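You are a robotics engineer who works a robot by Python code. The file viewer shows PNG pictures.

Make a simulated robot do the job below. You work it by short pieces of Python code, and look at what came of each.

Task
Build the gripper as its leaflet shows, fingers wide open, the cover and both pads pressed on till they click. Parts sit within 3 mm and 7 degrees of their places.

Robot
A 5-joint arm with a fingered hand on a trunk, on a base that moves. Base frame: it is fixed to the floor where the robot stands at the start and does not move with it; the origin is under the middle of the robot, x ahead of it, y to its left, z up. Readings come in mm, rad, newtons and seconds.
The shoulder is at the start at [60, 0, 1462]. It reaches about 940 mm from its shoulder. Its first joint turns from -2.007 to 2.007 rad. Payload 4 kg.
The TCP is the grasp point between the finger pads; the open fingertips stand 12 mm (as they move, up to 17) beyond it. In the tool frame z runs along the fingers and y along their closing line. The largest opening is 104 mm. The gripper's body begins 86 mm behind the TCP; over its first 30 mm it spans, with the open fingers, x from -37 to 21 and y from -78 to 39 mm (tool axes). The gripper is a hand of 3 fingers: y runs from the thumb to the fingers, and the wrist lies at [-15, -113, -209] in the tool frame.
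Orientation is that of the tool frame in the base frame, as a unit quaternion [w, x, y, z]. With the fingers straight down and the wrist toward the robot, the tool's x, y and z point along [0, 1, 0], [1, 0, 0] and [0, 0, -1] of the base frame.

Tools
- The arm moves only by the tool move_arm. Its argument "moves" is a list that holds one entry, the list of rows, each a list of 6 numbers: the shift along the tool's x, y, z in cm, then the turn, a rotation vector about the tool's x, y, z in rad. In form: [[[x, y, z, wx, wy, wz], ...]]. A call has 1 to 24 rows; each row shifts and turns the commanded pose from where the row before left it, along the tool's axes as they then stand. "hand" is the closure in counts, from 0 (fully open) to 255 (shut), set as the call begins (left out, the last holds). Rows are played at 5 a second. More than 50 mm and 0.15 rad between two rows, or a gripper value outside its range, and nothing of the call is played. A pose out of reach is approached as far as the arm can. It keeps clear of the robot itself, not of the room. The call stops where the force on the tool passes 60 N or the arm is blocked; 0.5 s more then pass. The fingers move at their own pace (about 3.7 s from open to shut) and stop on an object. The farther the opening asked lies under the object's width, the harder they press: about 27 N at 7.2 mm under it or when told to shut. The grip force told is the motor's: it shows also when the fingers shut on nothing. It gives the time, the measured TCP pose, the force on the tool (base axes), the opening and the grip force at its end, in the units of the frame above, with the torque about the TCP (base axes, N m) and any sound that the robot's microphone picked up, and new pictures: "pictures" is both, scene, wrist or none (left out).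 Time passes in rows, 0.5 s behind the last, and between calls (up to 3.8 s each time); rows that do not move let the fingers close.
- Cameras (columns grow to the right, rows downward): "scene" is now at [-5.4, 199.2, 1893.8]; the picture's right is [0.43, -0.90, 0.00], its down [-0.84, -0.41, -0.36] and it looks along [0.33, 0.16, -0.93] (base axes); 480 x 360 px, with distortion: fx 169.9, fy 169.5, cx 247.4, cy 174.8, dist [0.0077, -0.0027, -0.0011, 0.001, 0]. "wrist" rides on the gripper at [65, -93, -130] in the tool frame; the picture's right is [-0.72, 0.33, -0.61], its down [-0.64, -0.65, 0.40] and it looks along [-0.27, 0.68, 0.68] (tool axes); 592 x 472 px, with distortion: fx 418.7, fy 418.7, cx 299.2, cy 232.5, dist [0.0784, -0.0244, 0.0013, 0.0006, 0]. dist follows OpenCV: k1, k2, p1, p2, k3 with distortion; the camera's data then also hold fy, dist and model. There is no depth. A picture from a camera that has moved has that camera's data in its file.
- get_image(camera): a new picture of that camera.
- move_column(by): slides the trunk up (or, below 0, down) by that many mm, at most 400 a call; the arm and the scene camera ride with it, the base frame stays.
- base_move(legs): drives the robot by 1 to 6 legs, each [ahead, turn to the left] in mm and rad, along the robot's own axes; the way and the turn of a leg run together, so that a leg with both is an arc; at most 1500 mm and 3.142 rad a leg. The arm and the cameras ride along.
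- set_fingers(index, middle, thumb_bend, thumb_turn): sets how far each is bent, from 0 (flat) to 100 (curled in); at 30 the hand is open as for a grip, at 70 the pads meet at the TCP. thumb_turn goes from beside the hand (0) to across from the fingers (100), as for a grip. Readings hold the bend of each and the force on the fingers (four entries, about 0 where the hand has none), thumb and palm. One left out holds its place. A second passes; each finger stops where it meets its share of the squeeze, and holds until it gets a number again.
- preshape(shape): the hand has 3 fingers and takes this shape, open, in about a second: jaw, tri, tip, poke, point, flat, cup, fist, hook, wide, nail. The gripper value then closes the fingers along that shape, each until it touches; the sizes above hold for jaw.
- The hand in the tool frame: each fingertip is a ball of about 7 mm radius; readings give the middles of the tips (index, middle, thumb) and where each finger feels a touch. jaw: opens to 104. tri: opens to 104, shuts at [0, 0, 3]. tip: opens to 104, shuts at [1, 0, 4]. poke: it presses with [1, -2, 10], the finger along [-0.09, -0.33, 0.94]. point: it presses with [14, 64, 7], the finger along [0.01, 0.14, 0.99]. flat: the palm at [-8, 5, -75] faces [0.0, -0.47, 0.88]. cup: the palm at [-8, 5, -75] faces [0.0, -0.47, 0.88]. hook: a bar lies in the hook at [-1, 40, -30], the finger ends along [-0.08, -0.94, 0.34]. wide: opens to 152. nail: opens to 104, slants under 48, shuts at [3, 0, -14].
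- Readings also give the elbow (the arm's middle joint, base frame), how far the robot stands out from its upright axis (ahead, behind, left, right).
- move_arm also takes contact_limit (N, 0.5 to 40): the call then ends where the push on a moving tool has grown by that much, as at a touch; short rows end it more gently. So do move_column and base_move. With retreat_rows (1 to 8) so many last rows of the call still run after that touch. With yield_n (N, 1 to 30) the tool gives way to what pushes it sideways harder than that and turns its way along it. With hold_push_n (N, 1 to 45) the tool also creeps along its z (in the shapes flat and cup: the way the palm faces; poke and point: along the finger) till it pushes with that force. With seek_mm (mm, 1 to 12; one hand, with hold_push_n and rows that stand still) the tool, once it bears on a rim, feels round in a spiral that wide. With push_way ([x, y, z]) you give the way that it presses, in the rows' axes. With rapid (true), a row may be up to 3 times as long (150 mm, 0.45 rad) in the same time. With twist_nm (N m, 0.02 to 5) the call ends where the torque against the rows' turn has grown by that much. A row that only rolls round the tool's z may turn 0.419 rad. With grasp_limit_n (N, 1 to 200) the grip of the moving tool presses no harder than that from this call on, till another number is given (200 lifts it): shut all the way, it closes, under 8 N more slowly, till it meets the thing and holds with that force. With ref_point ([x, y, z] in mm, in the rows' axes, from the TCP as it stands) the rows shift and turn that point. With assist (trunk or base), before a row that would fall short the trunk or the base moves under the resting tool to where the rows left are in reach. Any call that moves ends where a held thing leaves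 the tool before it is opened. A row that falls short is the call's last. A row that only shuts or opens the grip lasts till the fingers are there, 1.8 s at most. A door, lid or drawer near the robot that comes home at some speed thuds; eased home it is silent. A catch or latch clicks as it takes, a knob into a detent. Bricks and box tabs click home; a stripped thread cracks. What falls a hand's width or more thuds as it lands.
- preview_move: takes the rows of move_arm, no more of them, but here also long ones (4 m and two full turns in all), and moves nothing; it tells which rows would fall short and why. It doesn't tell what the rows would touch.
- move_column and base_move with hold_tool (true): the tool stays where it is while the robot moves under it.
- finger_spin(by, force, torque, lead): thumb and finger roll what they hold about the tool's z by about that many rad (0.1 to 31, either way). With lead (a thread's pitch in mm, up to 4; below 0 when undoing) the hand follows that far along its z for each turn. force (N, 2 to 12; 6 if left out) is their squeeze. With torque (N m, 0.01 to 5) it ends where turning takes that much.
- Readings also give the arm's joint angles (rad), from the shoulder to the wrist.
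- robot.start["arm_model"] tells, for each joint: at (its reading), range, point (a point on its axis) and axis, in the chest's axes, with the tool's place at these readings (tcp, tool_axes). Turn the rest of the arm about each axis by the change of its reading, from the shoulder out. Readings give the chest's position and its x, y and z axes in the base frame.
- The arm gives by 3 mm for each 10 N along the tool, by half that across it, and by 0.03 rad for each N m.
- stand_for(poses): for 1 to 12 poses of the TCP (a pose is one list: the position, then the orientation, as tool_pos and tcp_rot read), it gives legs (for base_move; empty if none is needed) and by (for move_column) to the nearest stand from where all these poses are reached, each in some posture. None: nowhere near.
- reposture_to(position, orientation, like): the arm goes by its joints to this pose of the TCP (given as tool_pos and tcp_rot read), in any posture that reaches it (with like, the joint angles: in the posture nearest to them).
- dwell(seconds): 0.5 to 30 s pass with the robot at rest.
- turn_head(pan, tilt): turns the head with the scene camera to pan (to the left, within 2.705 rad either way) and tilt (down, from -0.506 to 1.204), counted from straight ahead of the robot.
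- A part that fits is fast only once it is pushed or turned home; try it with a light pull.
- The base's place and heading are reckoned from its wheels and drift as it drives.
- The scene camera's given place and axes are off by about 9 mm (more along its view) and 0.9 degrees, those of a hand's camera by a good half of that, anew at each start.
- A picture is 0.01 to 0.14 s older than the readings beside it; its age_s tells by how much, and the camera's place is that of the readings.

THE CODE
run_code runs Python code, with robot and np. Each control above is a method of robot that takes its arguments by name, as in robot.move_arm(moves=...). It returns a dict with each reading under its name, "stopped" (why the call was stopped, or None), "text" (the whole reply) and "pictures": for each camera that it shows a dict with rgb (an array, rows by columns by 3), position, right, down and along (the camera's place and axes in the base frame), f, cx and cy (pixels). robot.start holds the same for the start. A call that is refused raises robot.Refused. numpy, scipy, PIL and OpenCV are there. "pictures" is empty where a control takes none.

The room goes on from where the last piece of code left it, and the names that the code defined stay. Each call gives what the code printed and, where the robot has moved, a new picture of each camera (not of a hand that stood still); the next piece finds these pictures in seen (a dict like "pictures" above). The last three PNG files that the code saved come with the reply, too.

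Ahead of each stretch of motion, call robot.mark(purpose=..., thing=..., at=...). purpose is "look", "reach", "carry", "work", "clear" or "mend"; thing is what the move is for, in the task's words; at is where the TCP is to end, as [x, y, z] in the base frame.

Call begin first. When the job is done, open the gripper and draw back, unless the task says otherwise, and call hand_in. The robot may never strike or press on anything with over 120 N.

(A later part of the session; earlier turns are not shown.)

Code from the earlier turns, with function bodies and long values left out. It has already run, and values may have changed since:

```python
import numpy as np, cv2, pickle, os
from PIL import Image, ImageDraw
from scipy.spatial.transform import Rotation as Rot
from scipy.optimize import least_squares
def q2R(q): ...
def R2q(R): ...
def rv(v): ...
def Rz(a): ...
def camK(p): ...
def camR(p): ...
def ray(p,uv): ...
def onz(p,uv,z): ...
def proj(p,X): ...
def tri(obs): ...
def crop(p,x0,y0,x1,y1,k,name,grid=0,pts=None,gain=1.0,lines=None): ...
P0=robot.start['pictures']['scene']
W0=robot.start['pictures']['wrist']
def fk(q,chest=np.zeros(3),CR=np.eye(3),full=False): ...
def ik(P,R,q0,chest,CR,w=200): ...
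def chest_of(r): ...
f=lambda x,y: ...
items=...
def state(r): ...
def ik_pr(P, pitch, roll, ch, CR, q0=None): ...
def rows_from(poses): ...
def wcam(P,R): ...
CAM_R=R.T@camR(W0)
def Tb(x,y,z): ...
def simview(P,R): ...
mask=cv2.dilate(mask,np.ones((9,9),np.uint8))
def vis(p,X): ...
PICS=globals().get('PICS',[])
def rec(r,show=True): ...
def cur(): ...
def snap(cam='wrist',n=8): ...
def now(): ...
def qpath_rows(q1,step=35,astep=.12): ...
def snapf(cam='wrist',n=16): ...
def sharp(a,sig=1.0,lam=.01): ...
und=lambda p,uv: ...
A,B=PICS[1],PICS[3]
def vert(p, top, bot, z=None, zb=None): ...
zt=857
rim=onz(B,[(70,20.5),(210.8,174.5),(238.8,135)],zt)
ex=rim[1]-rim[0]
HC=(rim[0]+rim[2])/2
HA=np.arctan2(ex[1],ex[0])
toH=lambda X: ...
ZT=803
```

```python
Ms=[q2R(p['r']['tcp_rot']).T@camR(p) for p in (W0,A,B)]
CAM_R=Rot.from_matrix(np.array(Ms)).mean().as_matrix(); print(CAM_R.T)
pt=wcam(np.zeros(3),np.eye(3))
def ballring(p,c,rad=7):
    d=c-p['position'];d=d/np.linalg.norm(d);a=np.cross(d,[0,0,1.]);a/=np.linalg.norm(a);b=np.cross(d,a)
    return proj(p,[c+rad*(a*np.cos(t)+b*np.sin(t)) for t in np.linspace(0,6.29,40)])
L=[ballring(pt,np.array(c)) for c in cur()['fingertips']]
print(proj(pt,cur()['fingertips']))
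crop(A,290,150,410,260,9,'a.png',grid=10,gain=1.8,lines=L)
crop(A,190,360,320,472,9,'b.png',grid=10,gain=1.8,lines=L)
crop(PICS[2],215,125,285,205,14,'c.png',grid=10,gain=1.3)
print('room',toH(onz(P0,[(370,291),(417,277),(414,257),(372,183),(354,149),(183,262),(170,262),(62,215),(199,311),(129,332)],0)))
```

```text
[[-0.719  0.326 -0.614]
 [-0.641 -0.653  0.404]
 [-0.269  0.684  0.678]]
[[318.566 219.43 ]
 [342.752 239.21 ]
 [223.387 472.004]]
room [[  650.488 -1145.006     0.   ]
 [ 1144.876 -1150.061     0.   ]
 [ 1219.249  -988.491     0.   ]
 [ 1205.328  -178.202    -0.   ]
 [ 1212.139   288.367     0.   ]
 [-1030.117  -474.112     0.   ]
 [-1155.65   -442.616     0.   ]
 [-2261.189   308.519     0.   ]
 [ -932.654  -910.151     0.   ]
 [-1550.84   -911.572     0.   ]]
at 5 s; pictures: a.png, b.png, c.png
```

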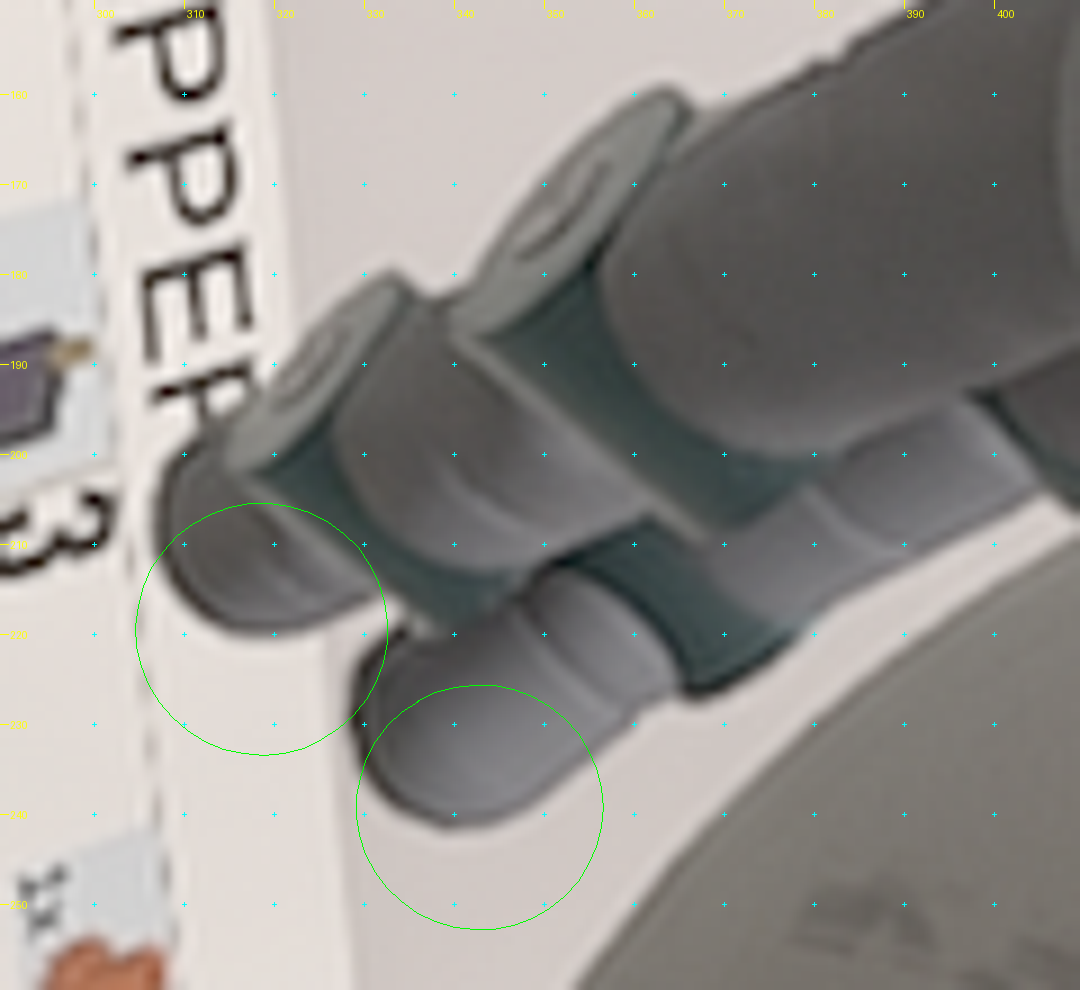

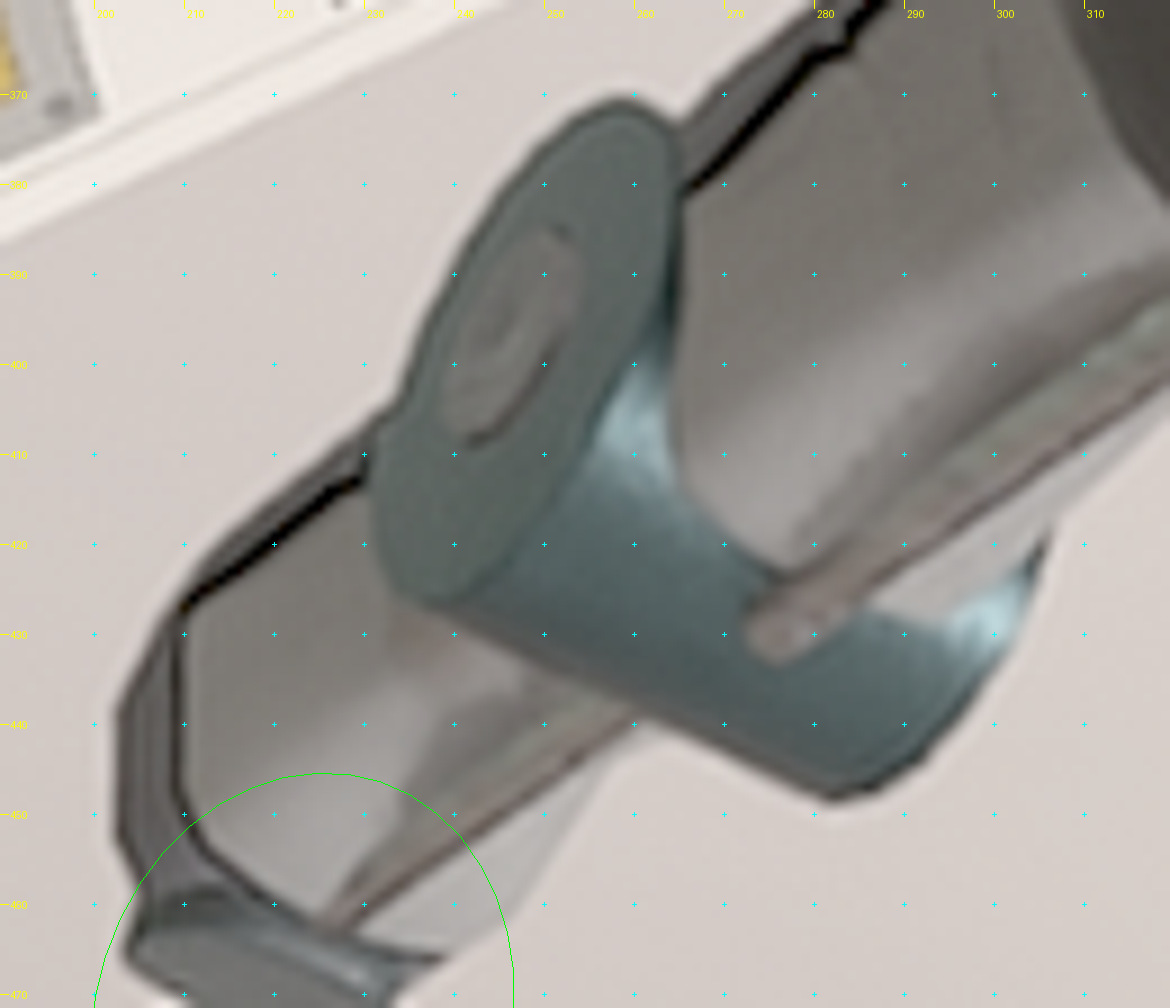

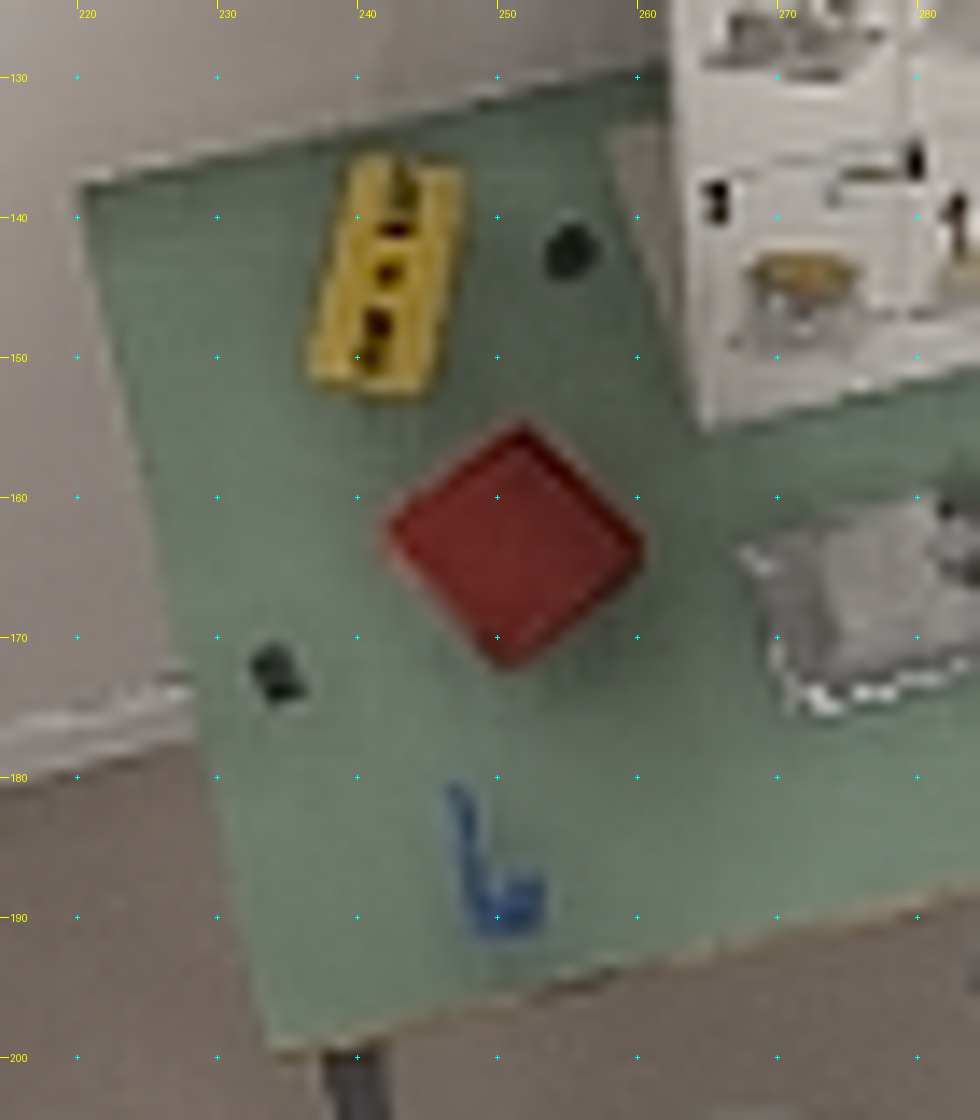

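```python
lib6=r'''
from scipy import ndimage as ndi
def box(x0,x1,y0,y1,z0,z1): return (np.array([(x0,y0),(x1,y0),(x1,y1),(x0,y1)],float),z0,z1)
def cyl(r,z0,z1,n=24,c=(0,0)): 
    t=np.arange(n)*2*np.pi/n; return (np.c_[c[0]+r*np.cos(t),c[1]+r*np.sin(t)],z0,z1)
def planes(pr):
    poly,z0,z1=pr; e=np.roll(poly,-1,0)-poly; n=np.c_[e[:,1],-e[:,0],np.zeros(len(e))]; n/=np.linalg.norm(n,axis=1,keepdims=True)
    return np.vstack([n,[0,0,1],[0,0,-1]]),np.r_[(n[:,:2]*poly).sum(1),z1,-z0]
def cast(model,o,D):
    T=np.full(len(D),np.inf);N=np.zeros((len(D),3));ID=np.full(len(D),-1)
    for i,pr in enumerate(model):
        n,c=planes(pr); den=D@n.T; num=c-n@o
        with np.errstate(divide='ignore',invalid='ignore'): t=num/den
        tin=np.where(den<0,t,-np.inf);k=tin.argmax(1);a=tin[np.arange(len(D)),k];b=np.where(den>0,t,np.inf).min(1)
        h=(a<b)&(a>0)&(a<T);T[h]=a[h];N[h]=n[k[h]];ID[h]=i*100+k[h]
    return T,N,ID
def relcam(p,P,R):
    # the camera p seen from a frame with origin P and axes R
    c=dict(p); c['position']=R.T@(p['position']-P); c['right'],c['down'],c['along']=(R.T@camR(p)).T; return c
def medges(model):
    E=[]
    for poly,z0,z1 in model:
        nx=np.roll(poly,-1,0);o=np.ones((len(poly),1))
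        E+= [np.stack([np.c_[poly,z1*o],np.c_[nx,z1*o]],1),np.stack([np.c_[poly,z0*o],np.c_[nx,z0*o]],1),np.stack([np.c_[poly,z0*o],np.c_[poly,z1*o]],1)]
    return np.concatenate(E)
def samples(model,c,mask=None,step=2.5,margin=1.5,occl=()):
    E=medges(model);I=[];S=[]
    a=proj(c,E[:,0]);b=proj(c,E[:,1]);Ln=np.linalg.norm(b-a,axis=1)
    for i,l in enumerate(Ln):
        if not np.isfinite(l) or l<0.5: continue
        l=min(l,800); n=max(1,int((l-2*margin)/step)); m=min(.5,margin/l); I+=[i]*n; S+=list(m+(1-2*m)*(np.arange(n)+.5)/n)
    I=np.array(I);S=np.array(S);X=E[I,0]+(E[I,1]-E[I,0])*S[:,None]
    uv=proj(c,X);t=proj(c,X+(E[I,1]-E[I,0])*1e-3)-uv;t/=np.linalg.norm(t,axis=1,keepdims=True);nr=np.c_[-t[:,1],t[:,0]]
    o=c['position'];d=np.linalg.norm(X-o,axis=1);h,w=c['rgb'].shape[:2]
    ok=(uv[:,0]>3)&(uv[:,0]<w-4)&(uv[:,1]>3)&(uv[:,1]<h-4)&(((X-o)@c['along'])>.55*d)
    I,S,X,uv,nr,d=[x[ok] for x in (I,S,X,uv,nr,d)]
    if len(I)==0: return I,S,uv,nr
    T,_,_=cast(model,o,(X-o)/d[:,None]);ok=T>d-.2
    for m2,P2,R2 in occl:
        for sg in (-2,0,2):
            T,_,_=cast(m2,R2.T@(o-P2),ray(c,uv+sg*nr)@R2); ok&=T>d-.2
    T1,N1,_=cast(model,o,ray(c,uv+.15*nr));T2,N2,_=cast(model,o,ray(c,uv-.15*nr))
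    with np.errstate(invalid='ignore'): ok&=((N1*N2).sum(1)<.8)|(np.abs(T1-T2)>2.5)
    if mask is not None: ok&=mask[uv[:,1].round().astype(int),uv[:,0].round().astype(int)]==0
    return I[ok],S[ok],uv[ok],nr[ok]
def lin(p):
    if 'lin' not in p: p['lin']=np.stack([ndi.spline_filter(x) for x in p['rgb'].astype(float).transpose(2,0,1)])
    return p['lin']
def search(p,uv,nr,rng=3,thr=4):
    im=lin(p);s=np.arange(-rng-.5,rng+.51,.125);tg=np.c_[nr[:,1],-nr[:,0]];pr=0
    for k in (-1,0,1):
        Q=uv[:,None]+s[None,:,None]*nr[:,None]+k*tg[:,None]
        pr=pr+np.stack([ndi.map_coordinates(x,[Q[...,1],Q[...,0]],prefilter=False,mode='mirror') for x in im],-1)/3
    g=np.linalg.norm(pr[:,8:]-pr[:,:-8],axis=2)/1.73;s=s[4:-4]
    pk=np.zeros_like(g);pk[:,1:-1]=np.where((g[:,1:-1]>=g[:,2:])&(g[:,1:-1]>=g[:,:-2]),g[:,1:-1],0)
    k=(pk*np.exp(-.5*(s/(rng*.7))**2)).argmax(1);G=pk[np.arange(len(k)),k]
    return uv+s[k][:,None]*nr,G>thr,G
def match(model,c,p,mask=None,rng=3,thr=4,occl=(),keep=None):
    I,S,uv,nr=samples(model,c,mask,occl=occl)
    if len(I)==0: return dict(I=I,S=S,m=uv,n=nr,w=S)
    m,ok,G=search(p,uv,nr,rng,thr)
    if keep is not None:
        E=medges(model); ok&=keep(E[I,0]+(E[I,1]-E[I,0])*S[:,None])
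    return dict(I=I[ok],S=S[ok],m=m[ok],n=nr[ok],w=np.clip(G[ok]/15,.25,1))
def eres(model,c,M):
    if len(M['I'])==0: return np.zeros(0)
    E=medges(model);I=M['I'];X=E[I,0]+(E[I,1]-E[I,0])*M['S'][:,None]
    return ((proj(c,X)-M['m'])*M['n']).sum(1)*M['w']
def rob(r,s=.4): return np.sign(r)*s*np.sqrt(np.log1p((r/s)**2))
def overlay(p,mc,name,k=None,pad=15,gain=1.3,bb=None,grid=10,lines=None):
    U=[samples(m,c,step=1.5,margin=0)[2] for m,c in mc];uv=np.vstack(U);h,w=p['rgb'].shape[:2]
    x0,y0,x1,y1=bb or (max(0,int(uv[:,0].min())-pad),max(0,int(uv[:,1].min())-pad),min(w,int(uv[:,0].max())+pad),min(h,int(uv[:,1].max())+pad))
    k=k or max(2,min(12,int(900/max(x1-x0,y1-y0))))
    crop(p,x0,y0,x1,y1,k,name,grid=grid,gain=gain,lines=lines);I=Image.open(name);d=ImageDraw.Draw(I)
    for uv,col in zip(U,['red','lime','magenta','yellow','cyan','white']*3):
        for u,v in uv: X,Y=(u-x0+.5)*k,(v-y0+.5)*k; d.rectangle([X-1,Y-1,X,Y],fill=col)
    I.save(name)
def polymask(*polys,dil=3):
    m=np.zeros((472,592),np.uint8)
    for q in polys: cv2.fillPoly(m,[np.array(q,np.int32)],1)
    return cv2.dilate(m,np.ones((2*dil+1,2*dil+1),np.uint8))
# models. housing: z=0 at the rim
DH=dict(Li=60.5,Wi=23.6,Lo=65.5,Wo=28.3,fl=10.5,p0=-10,p1=29.6,pw=10,n0=-3,n1=22.5,nd=32,H=48,FL=86,FW=46,FT=6)
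def m_house(d=None):
    d=d or DH;Li,Wi,Lo,Wo,fl,p0,p1,pw,n0,n1,nd,H,FL,FW,FT=[d[k] for k in 'Li Wi Lo Wo fl p0 p1 pw n0 n1 nd H FL FW FT'.split()]
    M=[box(-Lo,-Li,-Wo,Wo,-H,0),box(Li,Lo,-Wo,Wo,-H,0),box(-Lo,p0,-Wo,Wo,-H,-fl),box(p1,Lo,-Wo,Wo,-H,-fl)]
    for a,b in((-Lo,n0),(n1,Lo)): M+=[box(a,b,-Wo,-Wi,-H,0),box(a,b,Wi,Wo,-H,0),box(a,b,-Wo,-pw,-H,-fl),box(a,b,pw,Wo,-H,-fl)]
    return M+[box(-Lo,Lo,-Wo,-pw,-H,-nd),box(-Lo,Lo,pw,Wo,-H,-nd),box(-FL,FL,-FW,FW,-H-FT,-H)]
DM=dict(L=18.8,W=9.1,H=34,sx=-9.5,s=4,sh=12)
def m_motor(d=None):
    d=d or DM; return [box(-d['L'],d['L'],-d['W'],d['W'],0,d['H']),box(d['sx']-d['s'],d['sx']+d['s'],-d['s'],d['s'],d['H'],d['H']+d['sh'])]
DP=dict(ro=17,rr=12,t=9,rh=9.2,H=28,w0=2.4,w1=.8,n=12,s=4.3)
def m_pin(d=None,hole=False):
    d=d or DP;M=[cyl(d['rr'],0,d['t'])]
    for i in range(int(d['n'])):
        M.append((np.array([(d['rr']-.6,-d['w0']),(d['ro'],-d['w1']),(d['ro'],d['w1']),(d['rr']-.6,d['w0'])])@Rz(i*2*np.pi/d['n'])[:2,:2].T,0,d['t']))
    return M+[cyl(d['rh'],d['t'],d['H'],36)]
# rack: origin under the post's middle, bar along +x and at +y (as the left finger)
DR=dict(a=5.2,b=8.7,Hp=42,pa=3.1,pb=5.9,Ht=57,t=9,yb=24,yr=17.8,yt=13.3,x1=70.4,xf=7,t0=13,pitch=7.65,w0=2.7,w1=.7)
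def m_rack(d=None):
    d=d or DR;M=[box(-d['a'],d['a'],-d['b'],d['b'],0,d['Hp']),box(-d['pa'],d['pa'],-d['pb'],d['pb'],d['Hp'],d['Ht']),box(-d['a'],d['xf'],-d['b'],d['yb'],0,d['t']),box(-d['a'],d['x1'],d['yr'],d['yb'],0,d['t'])]
    for i in range(8):
        x=d['t0']+i*d['pitch'];M.append((np.array([(x-d['w1'],d['yt']),(x+d['w1'],d['yt']),(x+d['w0'],d['yr']+.01),(x-d['w0'],d['yr']+.01)]),0,d['t']))
    return M
HE=np.zeros(6)   # correction of the hand camera in its own axes: shift mm, turn rad
def cal(p,he=None,dv=None):
    he=HE if he is None else he
    c=dict(p);R=camR(p);pos=p['position']+R@he[:3];R=R@rv(he[3:])
    if dv is not None: pos=pos+dv[:3];R=rv(dv[3:])@R
    c['position']=pos;c['right'],c['down'],c['along']=R.T;return c
'''
open('lib6.py','w').write(lib6); exec(lib6)
MASK_OPEN=mask
def fitpose(model,p,P,R,mask=None,sig=(20,20,20,.2,.2,.3),rngs=(6,3,2,1.5),thr=4,occl=(),keep=None,c0=None,verbose=True):
    c0=c0 or cal(p); x=np.zeros(6); sig=np.array(sig,float)
    cam=lambda x:relcam(c0,P+x[:3],rv(x[3:])@R)
    for g in rngs:
        Pn,Rn=P+x[:3],rv(x[3:])@R
        M=match(model,cam(x),p,mask,g,thr,occl=[(m,Rn.T@(a-Pn),Rn.T@b) for m,a,b in occl],keep=keep)
        s=least_squares(lambda x:np.r_[rob(eres(model,cam(x),M),g/4)/.6,x/sig],x,x_scale=[1,1,1,.01,.01,.01]);x=s.x
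    e=eres(model,cam(x),M); sd=np.sqrt(np.diag(np.linalg.inv(s.jac.T@s.jac)))
    if verbose: print('n',len(e),'med',np.median(np.abs(e)).round(2),'sd',sd[:3],np.degrees(sd[3:]))
    return P+x[:3],rv(x[3:])@R
eul=lambda R:np.degrees(Rot.from_matrix(R).as_euler('ZYX'))
PH,RH=fitpose(m_house(),B,HC,Rz(HA),MASK_OPEN); print(PH,eul(RH))
overlay(B,[(m_house(),relcam(B,PH,RH))],'a.png',grid=20)
```

```text
n 1056 med 0.28 sd [0.107 0.087 0.163] [0.104 0.085 0.084]
[561.687 204.598 855.238] [-50.963  -0.837   1.134]
at 5 s; pictures: a.png
```

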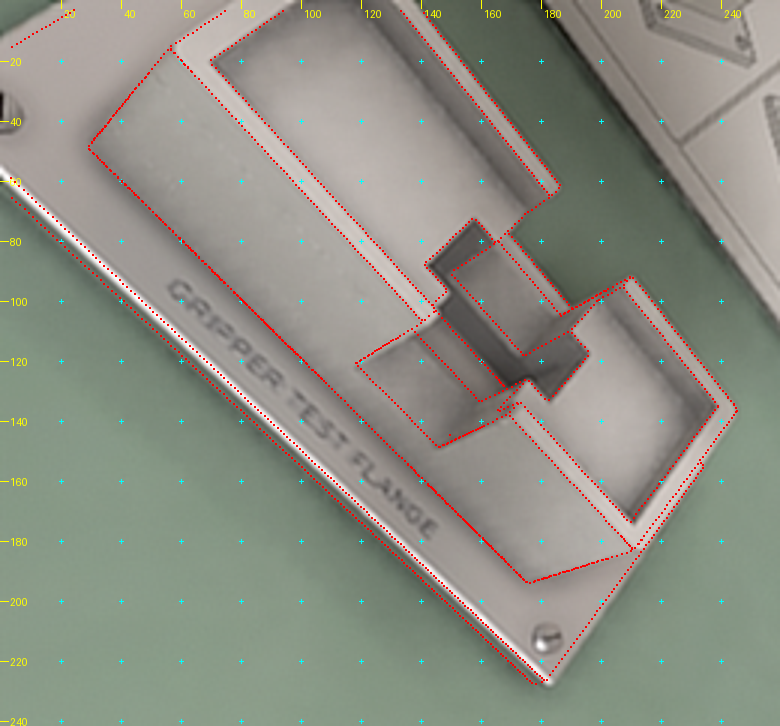

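```python
lib7=r'''
PAR=globals().get('PAR',{}); PRI=globals().get('PRI',{}); OBS=globals().get('OBS',[]); PTS=globals().get('PTS',[]); TIPS=globals().get('TIPS',[]); EXTRA=globals().get('EXTRA',[])
MODELS=globals().get('MODELS',{}); STAND=globals().get('STAND',{}); MASKS=globals().get('MASKS',{})
def par(n,v,sig): PAR[n]=np.atleast_1d(np.array(v,float)); PRI[n]=(PAR[n].copy(),np.ones(len(PAR[n]))*sig)
def addmodel(n,fn,d,sig=1.,fixed=('n',)):
    ks=[k for k in d if k not in fixed]; MODELS[n]=(fn,dict(d),ks); par('d_'+n,[d[k] for k in ks],sig)
def dims(n,V=None):
    V=V or PAR; fn,d,ks=MODELS[n]; d=dict(d); d.update(zip(ks,[float(x) for x in V['d_'+n]])); return d
def model(n,V=None): return MODELS[n][0](dims(n,V))
def addview(i,st,mask,sig=(.6,.002)):
    STAND[i]=st; MASKS[i]=mask; par('dv%d'%i,np.zeros(6),np.repeat(sig,3))
def Hpose(st,V=None):
    V=V or PAR; s=V['st%d'%st]; return np.array([s[0],s[1],V['zh'][0]]),Rz(s[2])
def camH(i,V=None):
    V=V or PAR; return relcam(cal(PICS[i],V['he'],V['dv%d'%i]),*Hpose(STAND[i],V))
def camT(i=None,V=None):
    V=V or PAR; c=cal(wcam(np.zeros(3),np.eye(3)),V['he'])
    if i is not None: c['rgb']=PICS[i]['rgb']
    return c
def opose(n,V=None):
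    V=V or PAR
    if n is None: return np.zeros(3),np.eye(3)
    x=V[n]
    if len(x)==3: return np.array([x[0],x[1],V['zt'][0]]),Rz(x[2])
    if len(x)==4: return x[:3],Rz(x[3])
    return x[:3],rv(x[3:])@R0[n]
R0=globals().get('R0',{})
def obscam(o,V=None):
    n=o['pose']; return relcam(camT(o['v'],V) if n and n.startswith('T_') else camH(o['v'],V),*opose(n,V))
def obs(v,m,pose=None,**kw): OBS.append(dict(v=v,m=m,pose=pose,**kw)); return OBS[-1]
def rematch(o,g):
    c=obscam(o); oc=[]
    for m2,p2 in o.get('occl',()):
        c2=obscam(dict(v=o['v'],pose=p2)); R=camR(c)@camR(c2).T; oc.append((model(m2),c['position']-R@c2['position'],R))
    o['M']=match(model(o['m']),c,PICS[o['v']],o.get('mask',MASKS[o['v']]),g,o.get('thr',4),occl=oc,keep=o.get('keep')); o['g']=g
def blocks(free,sel=None):
    Bk=[]
    for o in (OBS if sel is None else sel):
        n=o['pose']; dep={'he','d_'+o['m'],n}
        if not(n and n.startswith('T_')): dep|={'dv%d'%o['v'],'st%d'%STAND[o['v']],'zh'}|({'zt'} if n else set())
        if dep&set(free): Bk.append((dep,(lambda V,o=o:rob(eres(model(o['m'],V),obscam(o,V),o['M']),o['g']/4)/o.get('sig',.8)),o))
    for ob in PTS:
        dep={'he','zh'}|{'dv%d'%i for i,_ in ob}|{'st%d'%STAND[i] for i,_ in ob}
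        def fn(V,ob=ob):
            oo=[(camH(i,V),uv) for i,uv in ob]; X,_=tri(oo); return np.concatenate([proj(c,X)[0]-uv for c,uv in oo])/.5
        if dep&set(free): Bk.append((dep,fn,None))
    if 'he' in free and TIPS: Bk.append(({'he'},lambda V:np.concatenate([(proj(camT(None,V),X)[0]-uv)/sg for X,uv,sg in TIPS]),None))
    for dep,fn in EXTRA:
        if set(dep)&set(free): Bk.append((set(dep),fn,None))
    for n in free: Bk.append(({n},lambda V,n=n:(V[n]-PRI[n][0])/PRI[n][1],None))
    return Bk
SD=globals().get('SD',{})
def solve(free=None,rngs=(3,2,1.5),sel=None,new=None,show=True):
    free=list(free or PAR); Bk=blocks(free,sel); off=np.cumsum([0]+[len(PAR[n]) for n in free])
    def unp(x): V=dict(PAR); V.update({n:x[off[i]:off[i+1]].copy() for i,n in enumerate(free)}); return V
    def F(x): V=unp(x); return np.concatenate([fn(V) for _,fn,_ in Bk])
    def J(x):
        V=unp(x); out=[]
        for dep,fn,_ in Bk:
            r0=fn(V); Jb=np.zeros((len(r0),len(x)))
            for i,n in enumerate(free):
                if n in dep:
                    for k in range(len(V[n])):
                        V[n][k]+=1e-5; Jb[:,off[i]+k]=(fn(V)-r0)/1e-5; V[n][k]-=1e-5
            out.append(Jb)
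        return np.vstack(out)
    for g in rngs:
        for _,_,o in Bk:
            if o is not None and (new is None or any(o is x for x in new) or 'M' not in o): rematch(o,g)
        s=least_squares(F,np.concatenate([PAR[n] for n in free]),jac=J,x_scale='jac',max_nfev=12); PAR.update(unp(s.x))
    sd=np.sqrt(np.diag(np.linalg.inv(s.jac.T@s.jac)))
    for i,n in enumerate(free):
        SD[n]=sd[off[i]:off[i+1]]
        if show:
            if n.startswith('d_'): print(n,{k:round(v,2) for k,v in dims(n[2:]).items()})
            elif len(PAR[n])==6: print(n,PAR[n][:3],np.degrees(PAR[n][3:]).round(2),'+-',SD[n][:3].round(2),np.degrees(SD[n][3:]).round(2))
            elif len(PAR[n])>1: print(n,PAR[n][:-1],np.degrees(PAR[n][-1]).round(2),'+-',SD[n][:-1].round(2),np.degrees(SD[n][-1]).round(2))
            else: print(n,PAR[n],SD[n])
    if show: print([(o['v'],o['m'],len(o['M']['I']),float(np.median(np.abs(eres(model(o['m']),obscam(o),o['M']))).round(2))) for _,_,o in Bk if o is not None and len(o['M']['I'])])
    return s.cost
def showv(i,name='a.png',only=None,**kw):
    overlay(PICS[i],[(model(o['m']),obscam(o)) for o in OBS if o['v']==i and (only is None or o['m'] in only)],name,**kw)
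'''
open('lib7.py','w').write(lib7); exec(lib7)
par('he',np.zeros(6),np.array([3.5,3.5,4.5,.007,.007,.007])); par('zh',856,20); par('zt',-54,5); par('st0',[HC[0],HC[1],HA],np.array([30,30,.1]))
addmodel('house',m_house,DH,1.5); addmodel('motor',m_motor,DM,.7); addmodel('pin',m_pin,DP,.7); addmodel('rack',m_rack,DR,1.)
addview(1,0,MASK_OPEN); addview(3,0,MASK_OPEN)
for a,b in [((53.3,274.2),(238.8,135)),((13.2,315.2),(210.8,174.5)),((21.3,193),(186.8,61.8)),((47,181),(227,48)),((86,271),(286.5,130.5))]: PTS.append([(1,a),(3,b)])
TIPS+= [((5.8,57.8,3.6),(319,208),4),((-11.3,59.4,3.8),(341,229),4)]
par('motor0',[239.9,-19.9,np.radians(-27)],np.array([20,20,.5])); par('rackR0',[158.7,-117.3,np.radians(84)],np.array([20,20,.5]))
obs(3,'house');obs(3,'motor','motor0');obs(3,'rack','rackR0')
solve(['st0','d_house','motor0','rackR0','d_rack','d_motor'],rngs=(4,3,2))
keepM=[o['M'] for o in OBS]
solve(['he','zh','st0','dv1','dv3'],rngs=(2,),new=[])
obs(1,'house')
solve(rngs=(3,2,1.5))
showv(3,'a.png',grid=20,k=4); showv(1,'b.png')
```

```text
st0 [561.257 204.213] -50.12 +- [0.06 0.06] 0.04
d_house {'Li': 60.86, 'Wi': 23.92, 'Lo': 65.13, 'Wo': 28.42, 'fl': 10.17, 'p0': -9.78, 'p1': 29.81, 'pw': 10.09, 'n0': -2.67, 'n1': 22.56, 'nd': 33.78, 'H': 46.01, 'FL': 86.97, 'FW': 47.29, 'FT': 4.91}
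motor0 [240.993 -20.469] -27.25 +- [0.42 0.37] 1.49
rackR0 [ 160.669 -117.6  ] 83.75 +- [0.32 0.21] 0.2
d_rack {'a': 5.61, 'b': 8.73, 'Hp': 42.28, 'pa': 3.12, 'pb': 6.03, 'Ht': 57.71, 't': 8.73, 'yb': 23.28, 'yr': 17.33, 'yt': 12.78, 'x1': 70.53, 'xf': 8.18, 't0': 12.97, 'pitch': 7.65, 'w0': 2.82, 'w1': 0.53}
d_motor {'L': 18.94, 'W': 9.52, 'H': 33.56, 'sx': -9.71, 's': 3.44, 'sh': 12.13}
[(3, 'house', 1098, 0.09), (3, 'motor', 55, 0.15), (3, 'rack', 227, 0.13)]
he [-0.473  5.047 -6.215] [ 0.06  0.04 -0.17] +- [1.4  1.61 2.45] [0.27 0.12 0.23]
zh [859.309] [1.918]
st0 [555.222 200.175] -49.89 +- [2.06 1.5 ] 0.34
dv1 [-0.005 -0.213 -0.105] [-0.03  0.02 -0.03] +- [0.59 0.58 0.59] [0.11 0.11 0.11]
dv3 [0.008 0.216 0.101] [0.05 0.01 0.04] +- [0.59 0.58 0.59] [0.11 0.11 0.11]
[(3, 'house', 1098, 0.09), (3, 'motor', 55, 0.17), (3, 'rack', 227, 0.14)]
he [-1.641  5.514 -6.414] [ 0.11  0.25 -0.27] +- [1.33 1.47 1.76] [0.24 0.17 0.19]
zh [859.269] [2.04]
zt [-53.773] [2.919]
st0 [554.513 199.673] -49.71 +- [2.29 1.78] 0.28
d_house {'Li': 60.84, 'Wi': 23.87, 'Lo': 64.92, 'Wo': 28.46, 'fl': 10.25, 'p0': -9.85, 'p1': 29.67, 'pw': 10.04, 'n0': -2.79, 'n1': 22.46, 'nd': 33.66, 'H': 45.68, 'FL': 86.84, 'FW': 47.34, 'FT': 4.88}
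d_motor {'L': 18.97, 'W': 9.43, 'H': 33.46, 'sx': -9.75, 's': 3.48, 'sh': 12.12}
d_pin {'ro': 17.0, 'rr': 12.0, 't': 9.0, 'rh': 9.2, 'H': 28.0, 'w0': 2.4, 'w1': 0.8, 'n': 12, 's': 4.3}
d_rack {'a': 5.6, 'b': 8.73, 'Hp': 42.07, 'pa': 3.1, 'pb': 6.0, 'Ht': 57.53, 't': 8.69, 'yb': 23.27, 'yr': 17.35, 'yt': 12.8, 'x1': 70.54, 'xf': 8.15, 't0': 12.95, 'pitch': 7.66, 'w0': 2.77, 'w1': 0.57}
dv1 [ 0.154 -0.296 -0.123] [-0.03  0.01 -0.03] +- [0.57 0.54 0.58] [0.1 0.1 0.1]
dv3 [-0.151  0.295  0.119] [0.04 0.04 0.03] +- [0.57 0.54 0.58] [0.1 0.1 0.1]
motor0 [241.215 -20.566] -27.36 +- [2.44 2.12] 1.62
rackR0 [ 160.359 -117.663] 83.53 +- [1.76 1.75] 0.24
[(3, 'house', 1074, 0.08), (3, 'motor', 52, 0.15), (3, 'rack', 227, 0.12), (1, 'house', 186, 0.14)]
at 5 s; pictures: a.png, b.png
```

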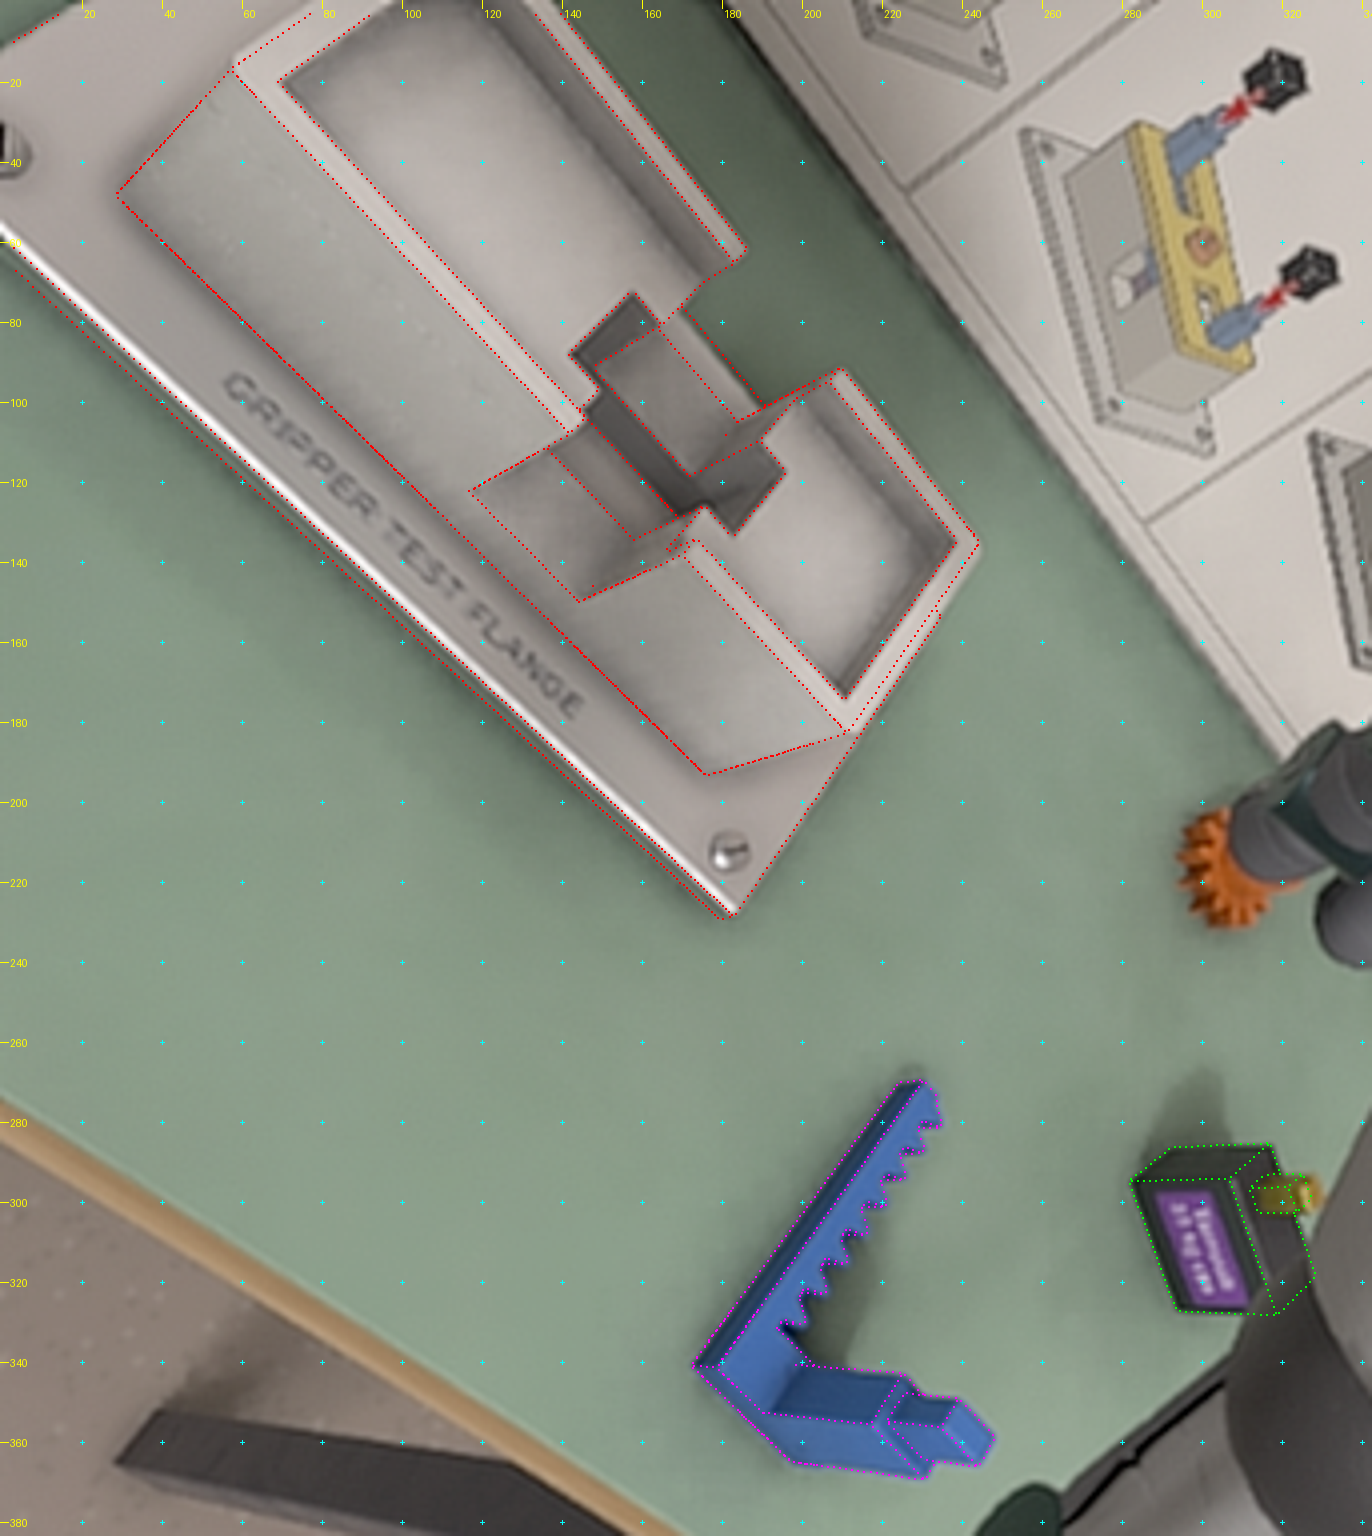

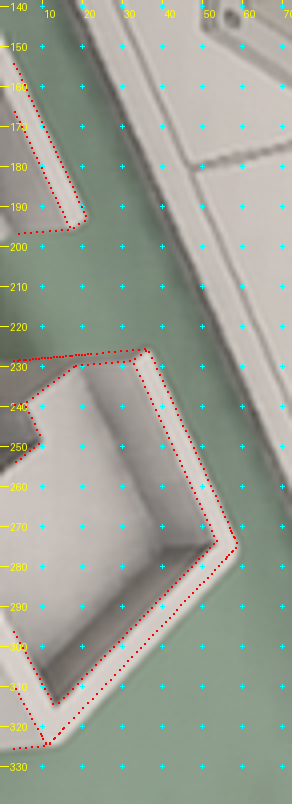

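```python
def m_house(d=None):
    d=d or DH;Li,Wi,Lo,Wo,fl,p0,p1,pw,n0,n1,nd,H,FL,FW,FT=[d[k] for k in 'Li Wi Lo Wo fl p0 p1 pw n0 n1 nd H FL FW FT'.split()]
    M=[box(-Lo,-Li,-Wi,Wi,-fl,0),box(Li,Lo,-Wi,Wi,-fl,0),box(-Lo,p0,-pw,pw,-H,-fl),box(p1,Lo,-pw,pw,-H,-fl)]
    for a,b in((-Lo,n0),(n1,Lo)): M+=[box(a,b,-Wo,-Wi,-fl,0),box(a,b,Wi,Wo,-fl,0),box(a,b,-Wo,-pw,-nd,-fl),box(a,b,pw,Wo,-nd,-fl)]
    return M+[box(-Lo,Lo,-Wo,-pw,-H,-nd),box(-Lo,Lo,pw,Wo,-H,-nd),box(-FL,FL,-FW,FW,-H-FT,-H)]
d=dims('house'); d['Lo']=65.6; addmodel('house',m_house,d,1.,fixed=('H','FL','FW','FT'))
keepH=lambda X:X[:,2]>-42
for o in OBS:
    if o['m']=='house': o['keep']=keepH
    o.pop('M',None)
solve(rngs=(2,1.5),show=False)
zt=PAR['zt'][0]
print(onz(camH(1),[(105.3,365.8)],zt+28),onz(camH(3),[(306,216)],zt+5))
hole=onz(camH(1),[(106.3,359.8),(108.6,366),(104.7,371.8),(102.2,365.7)],zt+28);print(hole)
crop(A,60,340,120,395,16,'a.png',grid=5,gain=1.2)
def ortho(p,c,z,x0,x1,y0,y1,k,name=None,gain=1.2):
    xs=np.arange(x0,x1,1/k);ys=np.arange(y1,y0,-1/k);gx,gy=np.meshgrid(xs,ys)
    uv=proj(c,np.c_[gx.ravel(),gy.ravel(),np.full(gx.size,z)]).reshape(*gx.shape,2).astype(np.float32)
    im=cv2.remap(p['rgb'],uv[...,0],uv[...,1],cv2.INTER_CUBIC); im=((im/255.)**(1/gain)*255).astype(np.uint8)
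    I=Image.fromarray(im);d=ImageDraw.Draw(I)
    for x in range(int(np.ceil(x0/10))*10,int(x1),10):
        d.text(((x-x0)*k,2),str(x),fill='yellow')
        for y in range(int(np.ceil(y0/10))*10,int(y1),10):
            X,Y=(x-x0)*k,(y1-y)*k; d.line([X-2,Y,X+2,Y],fill='cyan');d.line([X,Y-2,X,Y+2],fill='cyan'); d.text((2,Y),str(y),fill='yellow')
    if name: I.save(name)
    return np.array(I)
c=hole.mean(0)
Image.fromarray(np.hstack([ortho(A,camH(1),zt+28,c[0]-22,c[0]+22,c[1]-22,c[1]+22,12),ortho(A,camH(1),zt+9,c[0]-22,c[0]+22,c[1]-22,c[1]+22,12),ortho(B,camH(3),zt+9,c[0]-22,c[0]+22,c[1]-22,c[1]+22,12)])).save('b.png')
```

```text
[[199.243  70.24  -26.03 ]] [[199.125  71.923 -49.03 ]]
[[195.894  74.938 -26.03 ]
 [203.931  74.519 -26.03 ]
 [203.094  66.125 -26.03 ]
 [195.026  66.283 -26.03 ]]
at 5 s; pictures: a.png, b.png
```

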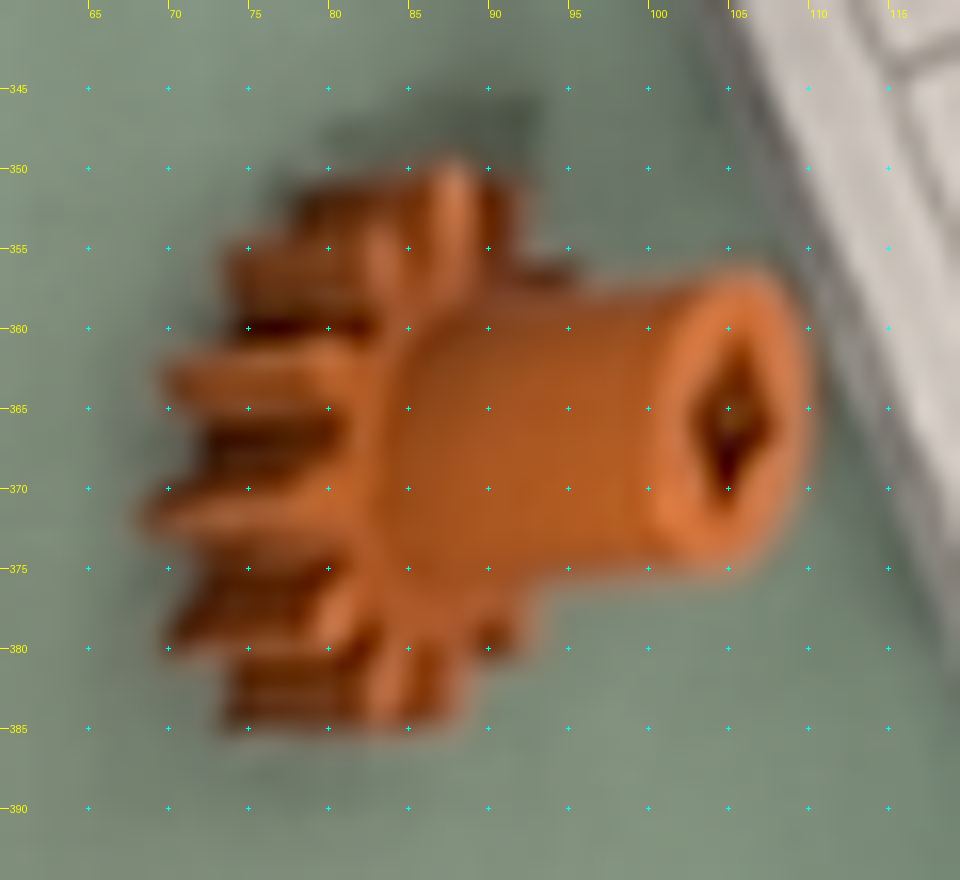

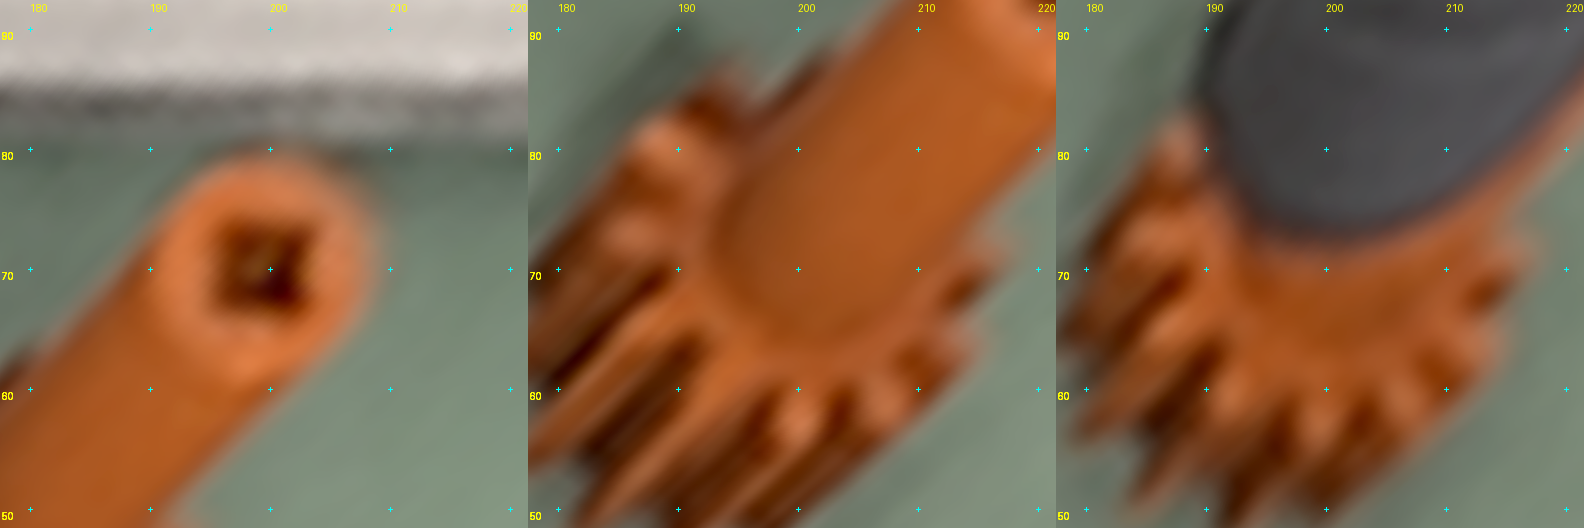

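```python
par('pin0',[201,72.3,np.radians(-4)],np.array([10,10,.2])); d=dims('pin'); d.update(t=10,H=27,ro=17,rr=11.5,w1=.7,rh=9.4); addmodel('pin',m_pin,d,.7)
o1=obs(1,'pin','pin0');o2=obs(3,'pin','pin0')
solve(['pin0','d_pin'],rngs=(2,1.5,1.2)); solve(rngs=(1.5,))
print('leg foot',onz(camH(3),[(29,365),(40,352)],-PAR['zh'][0]))
print('edge',onz(camH(3),[(0,273),(200,405),(300,471)],PAR['zt'][0]))
PH,RH=Hpose(0); toH=lambda X:(np.array(X)-PH)@RH
print('robot',toH([1,-1.7,0]))
for z in (100,200,300): print(z,onz(P0,[(237,245),(238,235),(243,226),(252,221)],z))
print('chest',onz(P0,[(243,250),(258,212),(268,205),(300,213),(325,228)],1350))
crop(PICS[2],200,170,400,340,6,'a.png',gain=1.6,grid=20); showv(1,'b.png',only=['pin'])
```

```text
pin0 [200.564  71.64 ] -4.25 +- [0.3  0.31] 0.87
d_pin {'ro': 16.67, 'rr': 11.63, 't': 9.39, 'rh': 8.83, 'H': 27.02, 'w0': 2.72, 'w1': 0.74, 'n': 12, 's': 4.3}
[(1, 'pin', 142, 0.19), (3, 'pin', 50, 0.15)]
he [-1.828  5.938 -6.174] [ 0.26  0.33 -0.11] +- [1.27 1.47 1.68] [0.24 0.17 0.18]
zh [859.029] [1.639]
zt [-53.804] [1.361]
st0 [555.565 200.616] -49.73 +- [2.07 1.74] 0.29
d_house {'Li': 61.0, 'Wi': 24.03, 'Lo': 66.49, 'Wo': 28.64, 'fl': 10.02, 'p0': -10.08, 'p1': 29.49, 'pw': 10.09, 'n0': -3.01, 'n1': 22.31, 'nd': 33.62, 'H': 45.68, 'FL': 86.84, 'FW': 47.34, 'FT': 4.88}
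d_motor {'L': 18.96, 'W': 9.45, 'H': 33.51, 'sx': -9.7, 's': 3.5, 'sh': 12.12}
d_pin {'ro': 16.67, 'rr': 11.7, 't': 9.29, 'rh': 8.81, 'H': 26.92, 'w0': 2.74, 'w1': 0.77, 'n': 12, 's': 4.3}
d_rack {'a': 5.53, 'b': 8.76, 'Hp': 42.14, 'pa': 3.14, 'pb': 5.95, 'Ht': 57.39, 't': 8.73, 'yb': 23.38, 'yr': 17.47, 'yt': 12.82, 'x1': 70.61, 'xf': 8.21, 't0': 13.0, 'pitch': 7.7, 'w0': 2.56, 'w1': 0.57}
dv1 [ 0.136 -0.442 -0.047] [-0.03  0.   -0.04] +- [0.56 0.53 0.58] [0.1  0.1  0.09]
dv3 [-0.131  0.442  0.046] [0.07 0.04 0.04] +- [0.56 0.53 0.58] [0.1 0.1 0.1]
motor0 [241.006 -20.706] -27.25 +- [1.85 1.07] 1.59
rackR0 [ 160.082 -118.047] 83.45 +- [1.27 0.97] 0.26
pin0 [200.613  71.574] -3.94 +- [1.64 1.54] 0.77
[(3, 'house', 545, 0.12), (3, 'motor', 51, 0.14), (3, 'rack', 226, 0.13), (1, 'house', 210, 0.13), (1, 'pin', 145, 0.18), (3, 'pin', 51, 0.14)]
leg foot [[ 325.078 -105.701 -859.029]
 [ 326.181  -73.982 -859.029]]
edge [[  13.103 -146.001  -53.804]
 [ 188.822 -147.978  -53.804]
 [ 336.182 -147.038  -53.804]]
robot [-204.128 -553.9   -859.029]
100 [[-85.153 273.666 100.   ]
 [  1.306 306.534 100.   ]
 [100.261 299.857 100.   ]
 [184.562 238.663 100.   ]]
200 [[-80.707 269.515 200.   ]
 [  0.932 300.55  200.   ]
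 [ 94.371 294.245 200.   ]
 [173.972 236.463 200.   ]]
300 [[-76.261 265.363 300.   ]
 [  0.558 294.566 300.   ]
 [ 88.481 288.634 300.   ]
 [163.382 234.263 300.   ]]
chest [[ -34.013  199.804 1350.   ]
 [  85.512  205.848 1350.   ]
 [ 119.761  186.164 1350.   ]
 [ 140.253   85.365 1350.   ]
 [ 130.348    1.738 1350.   ]]
at 5 s; pictures: a.png, b.png
```

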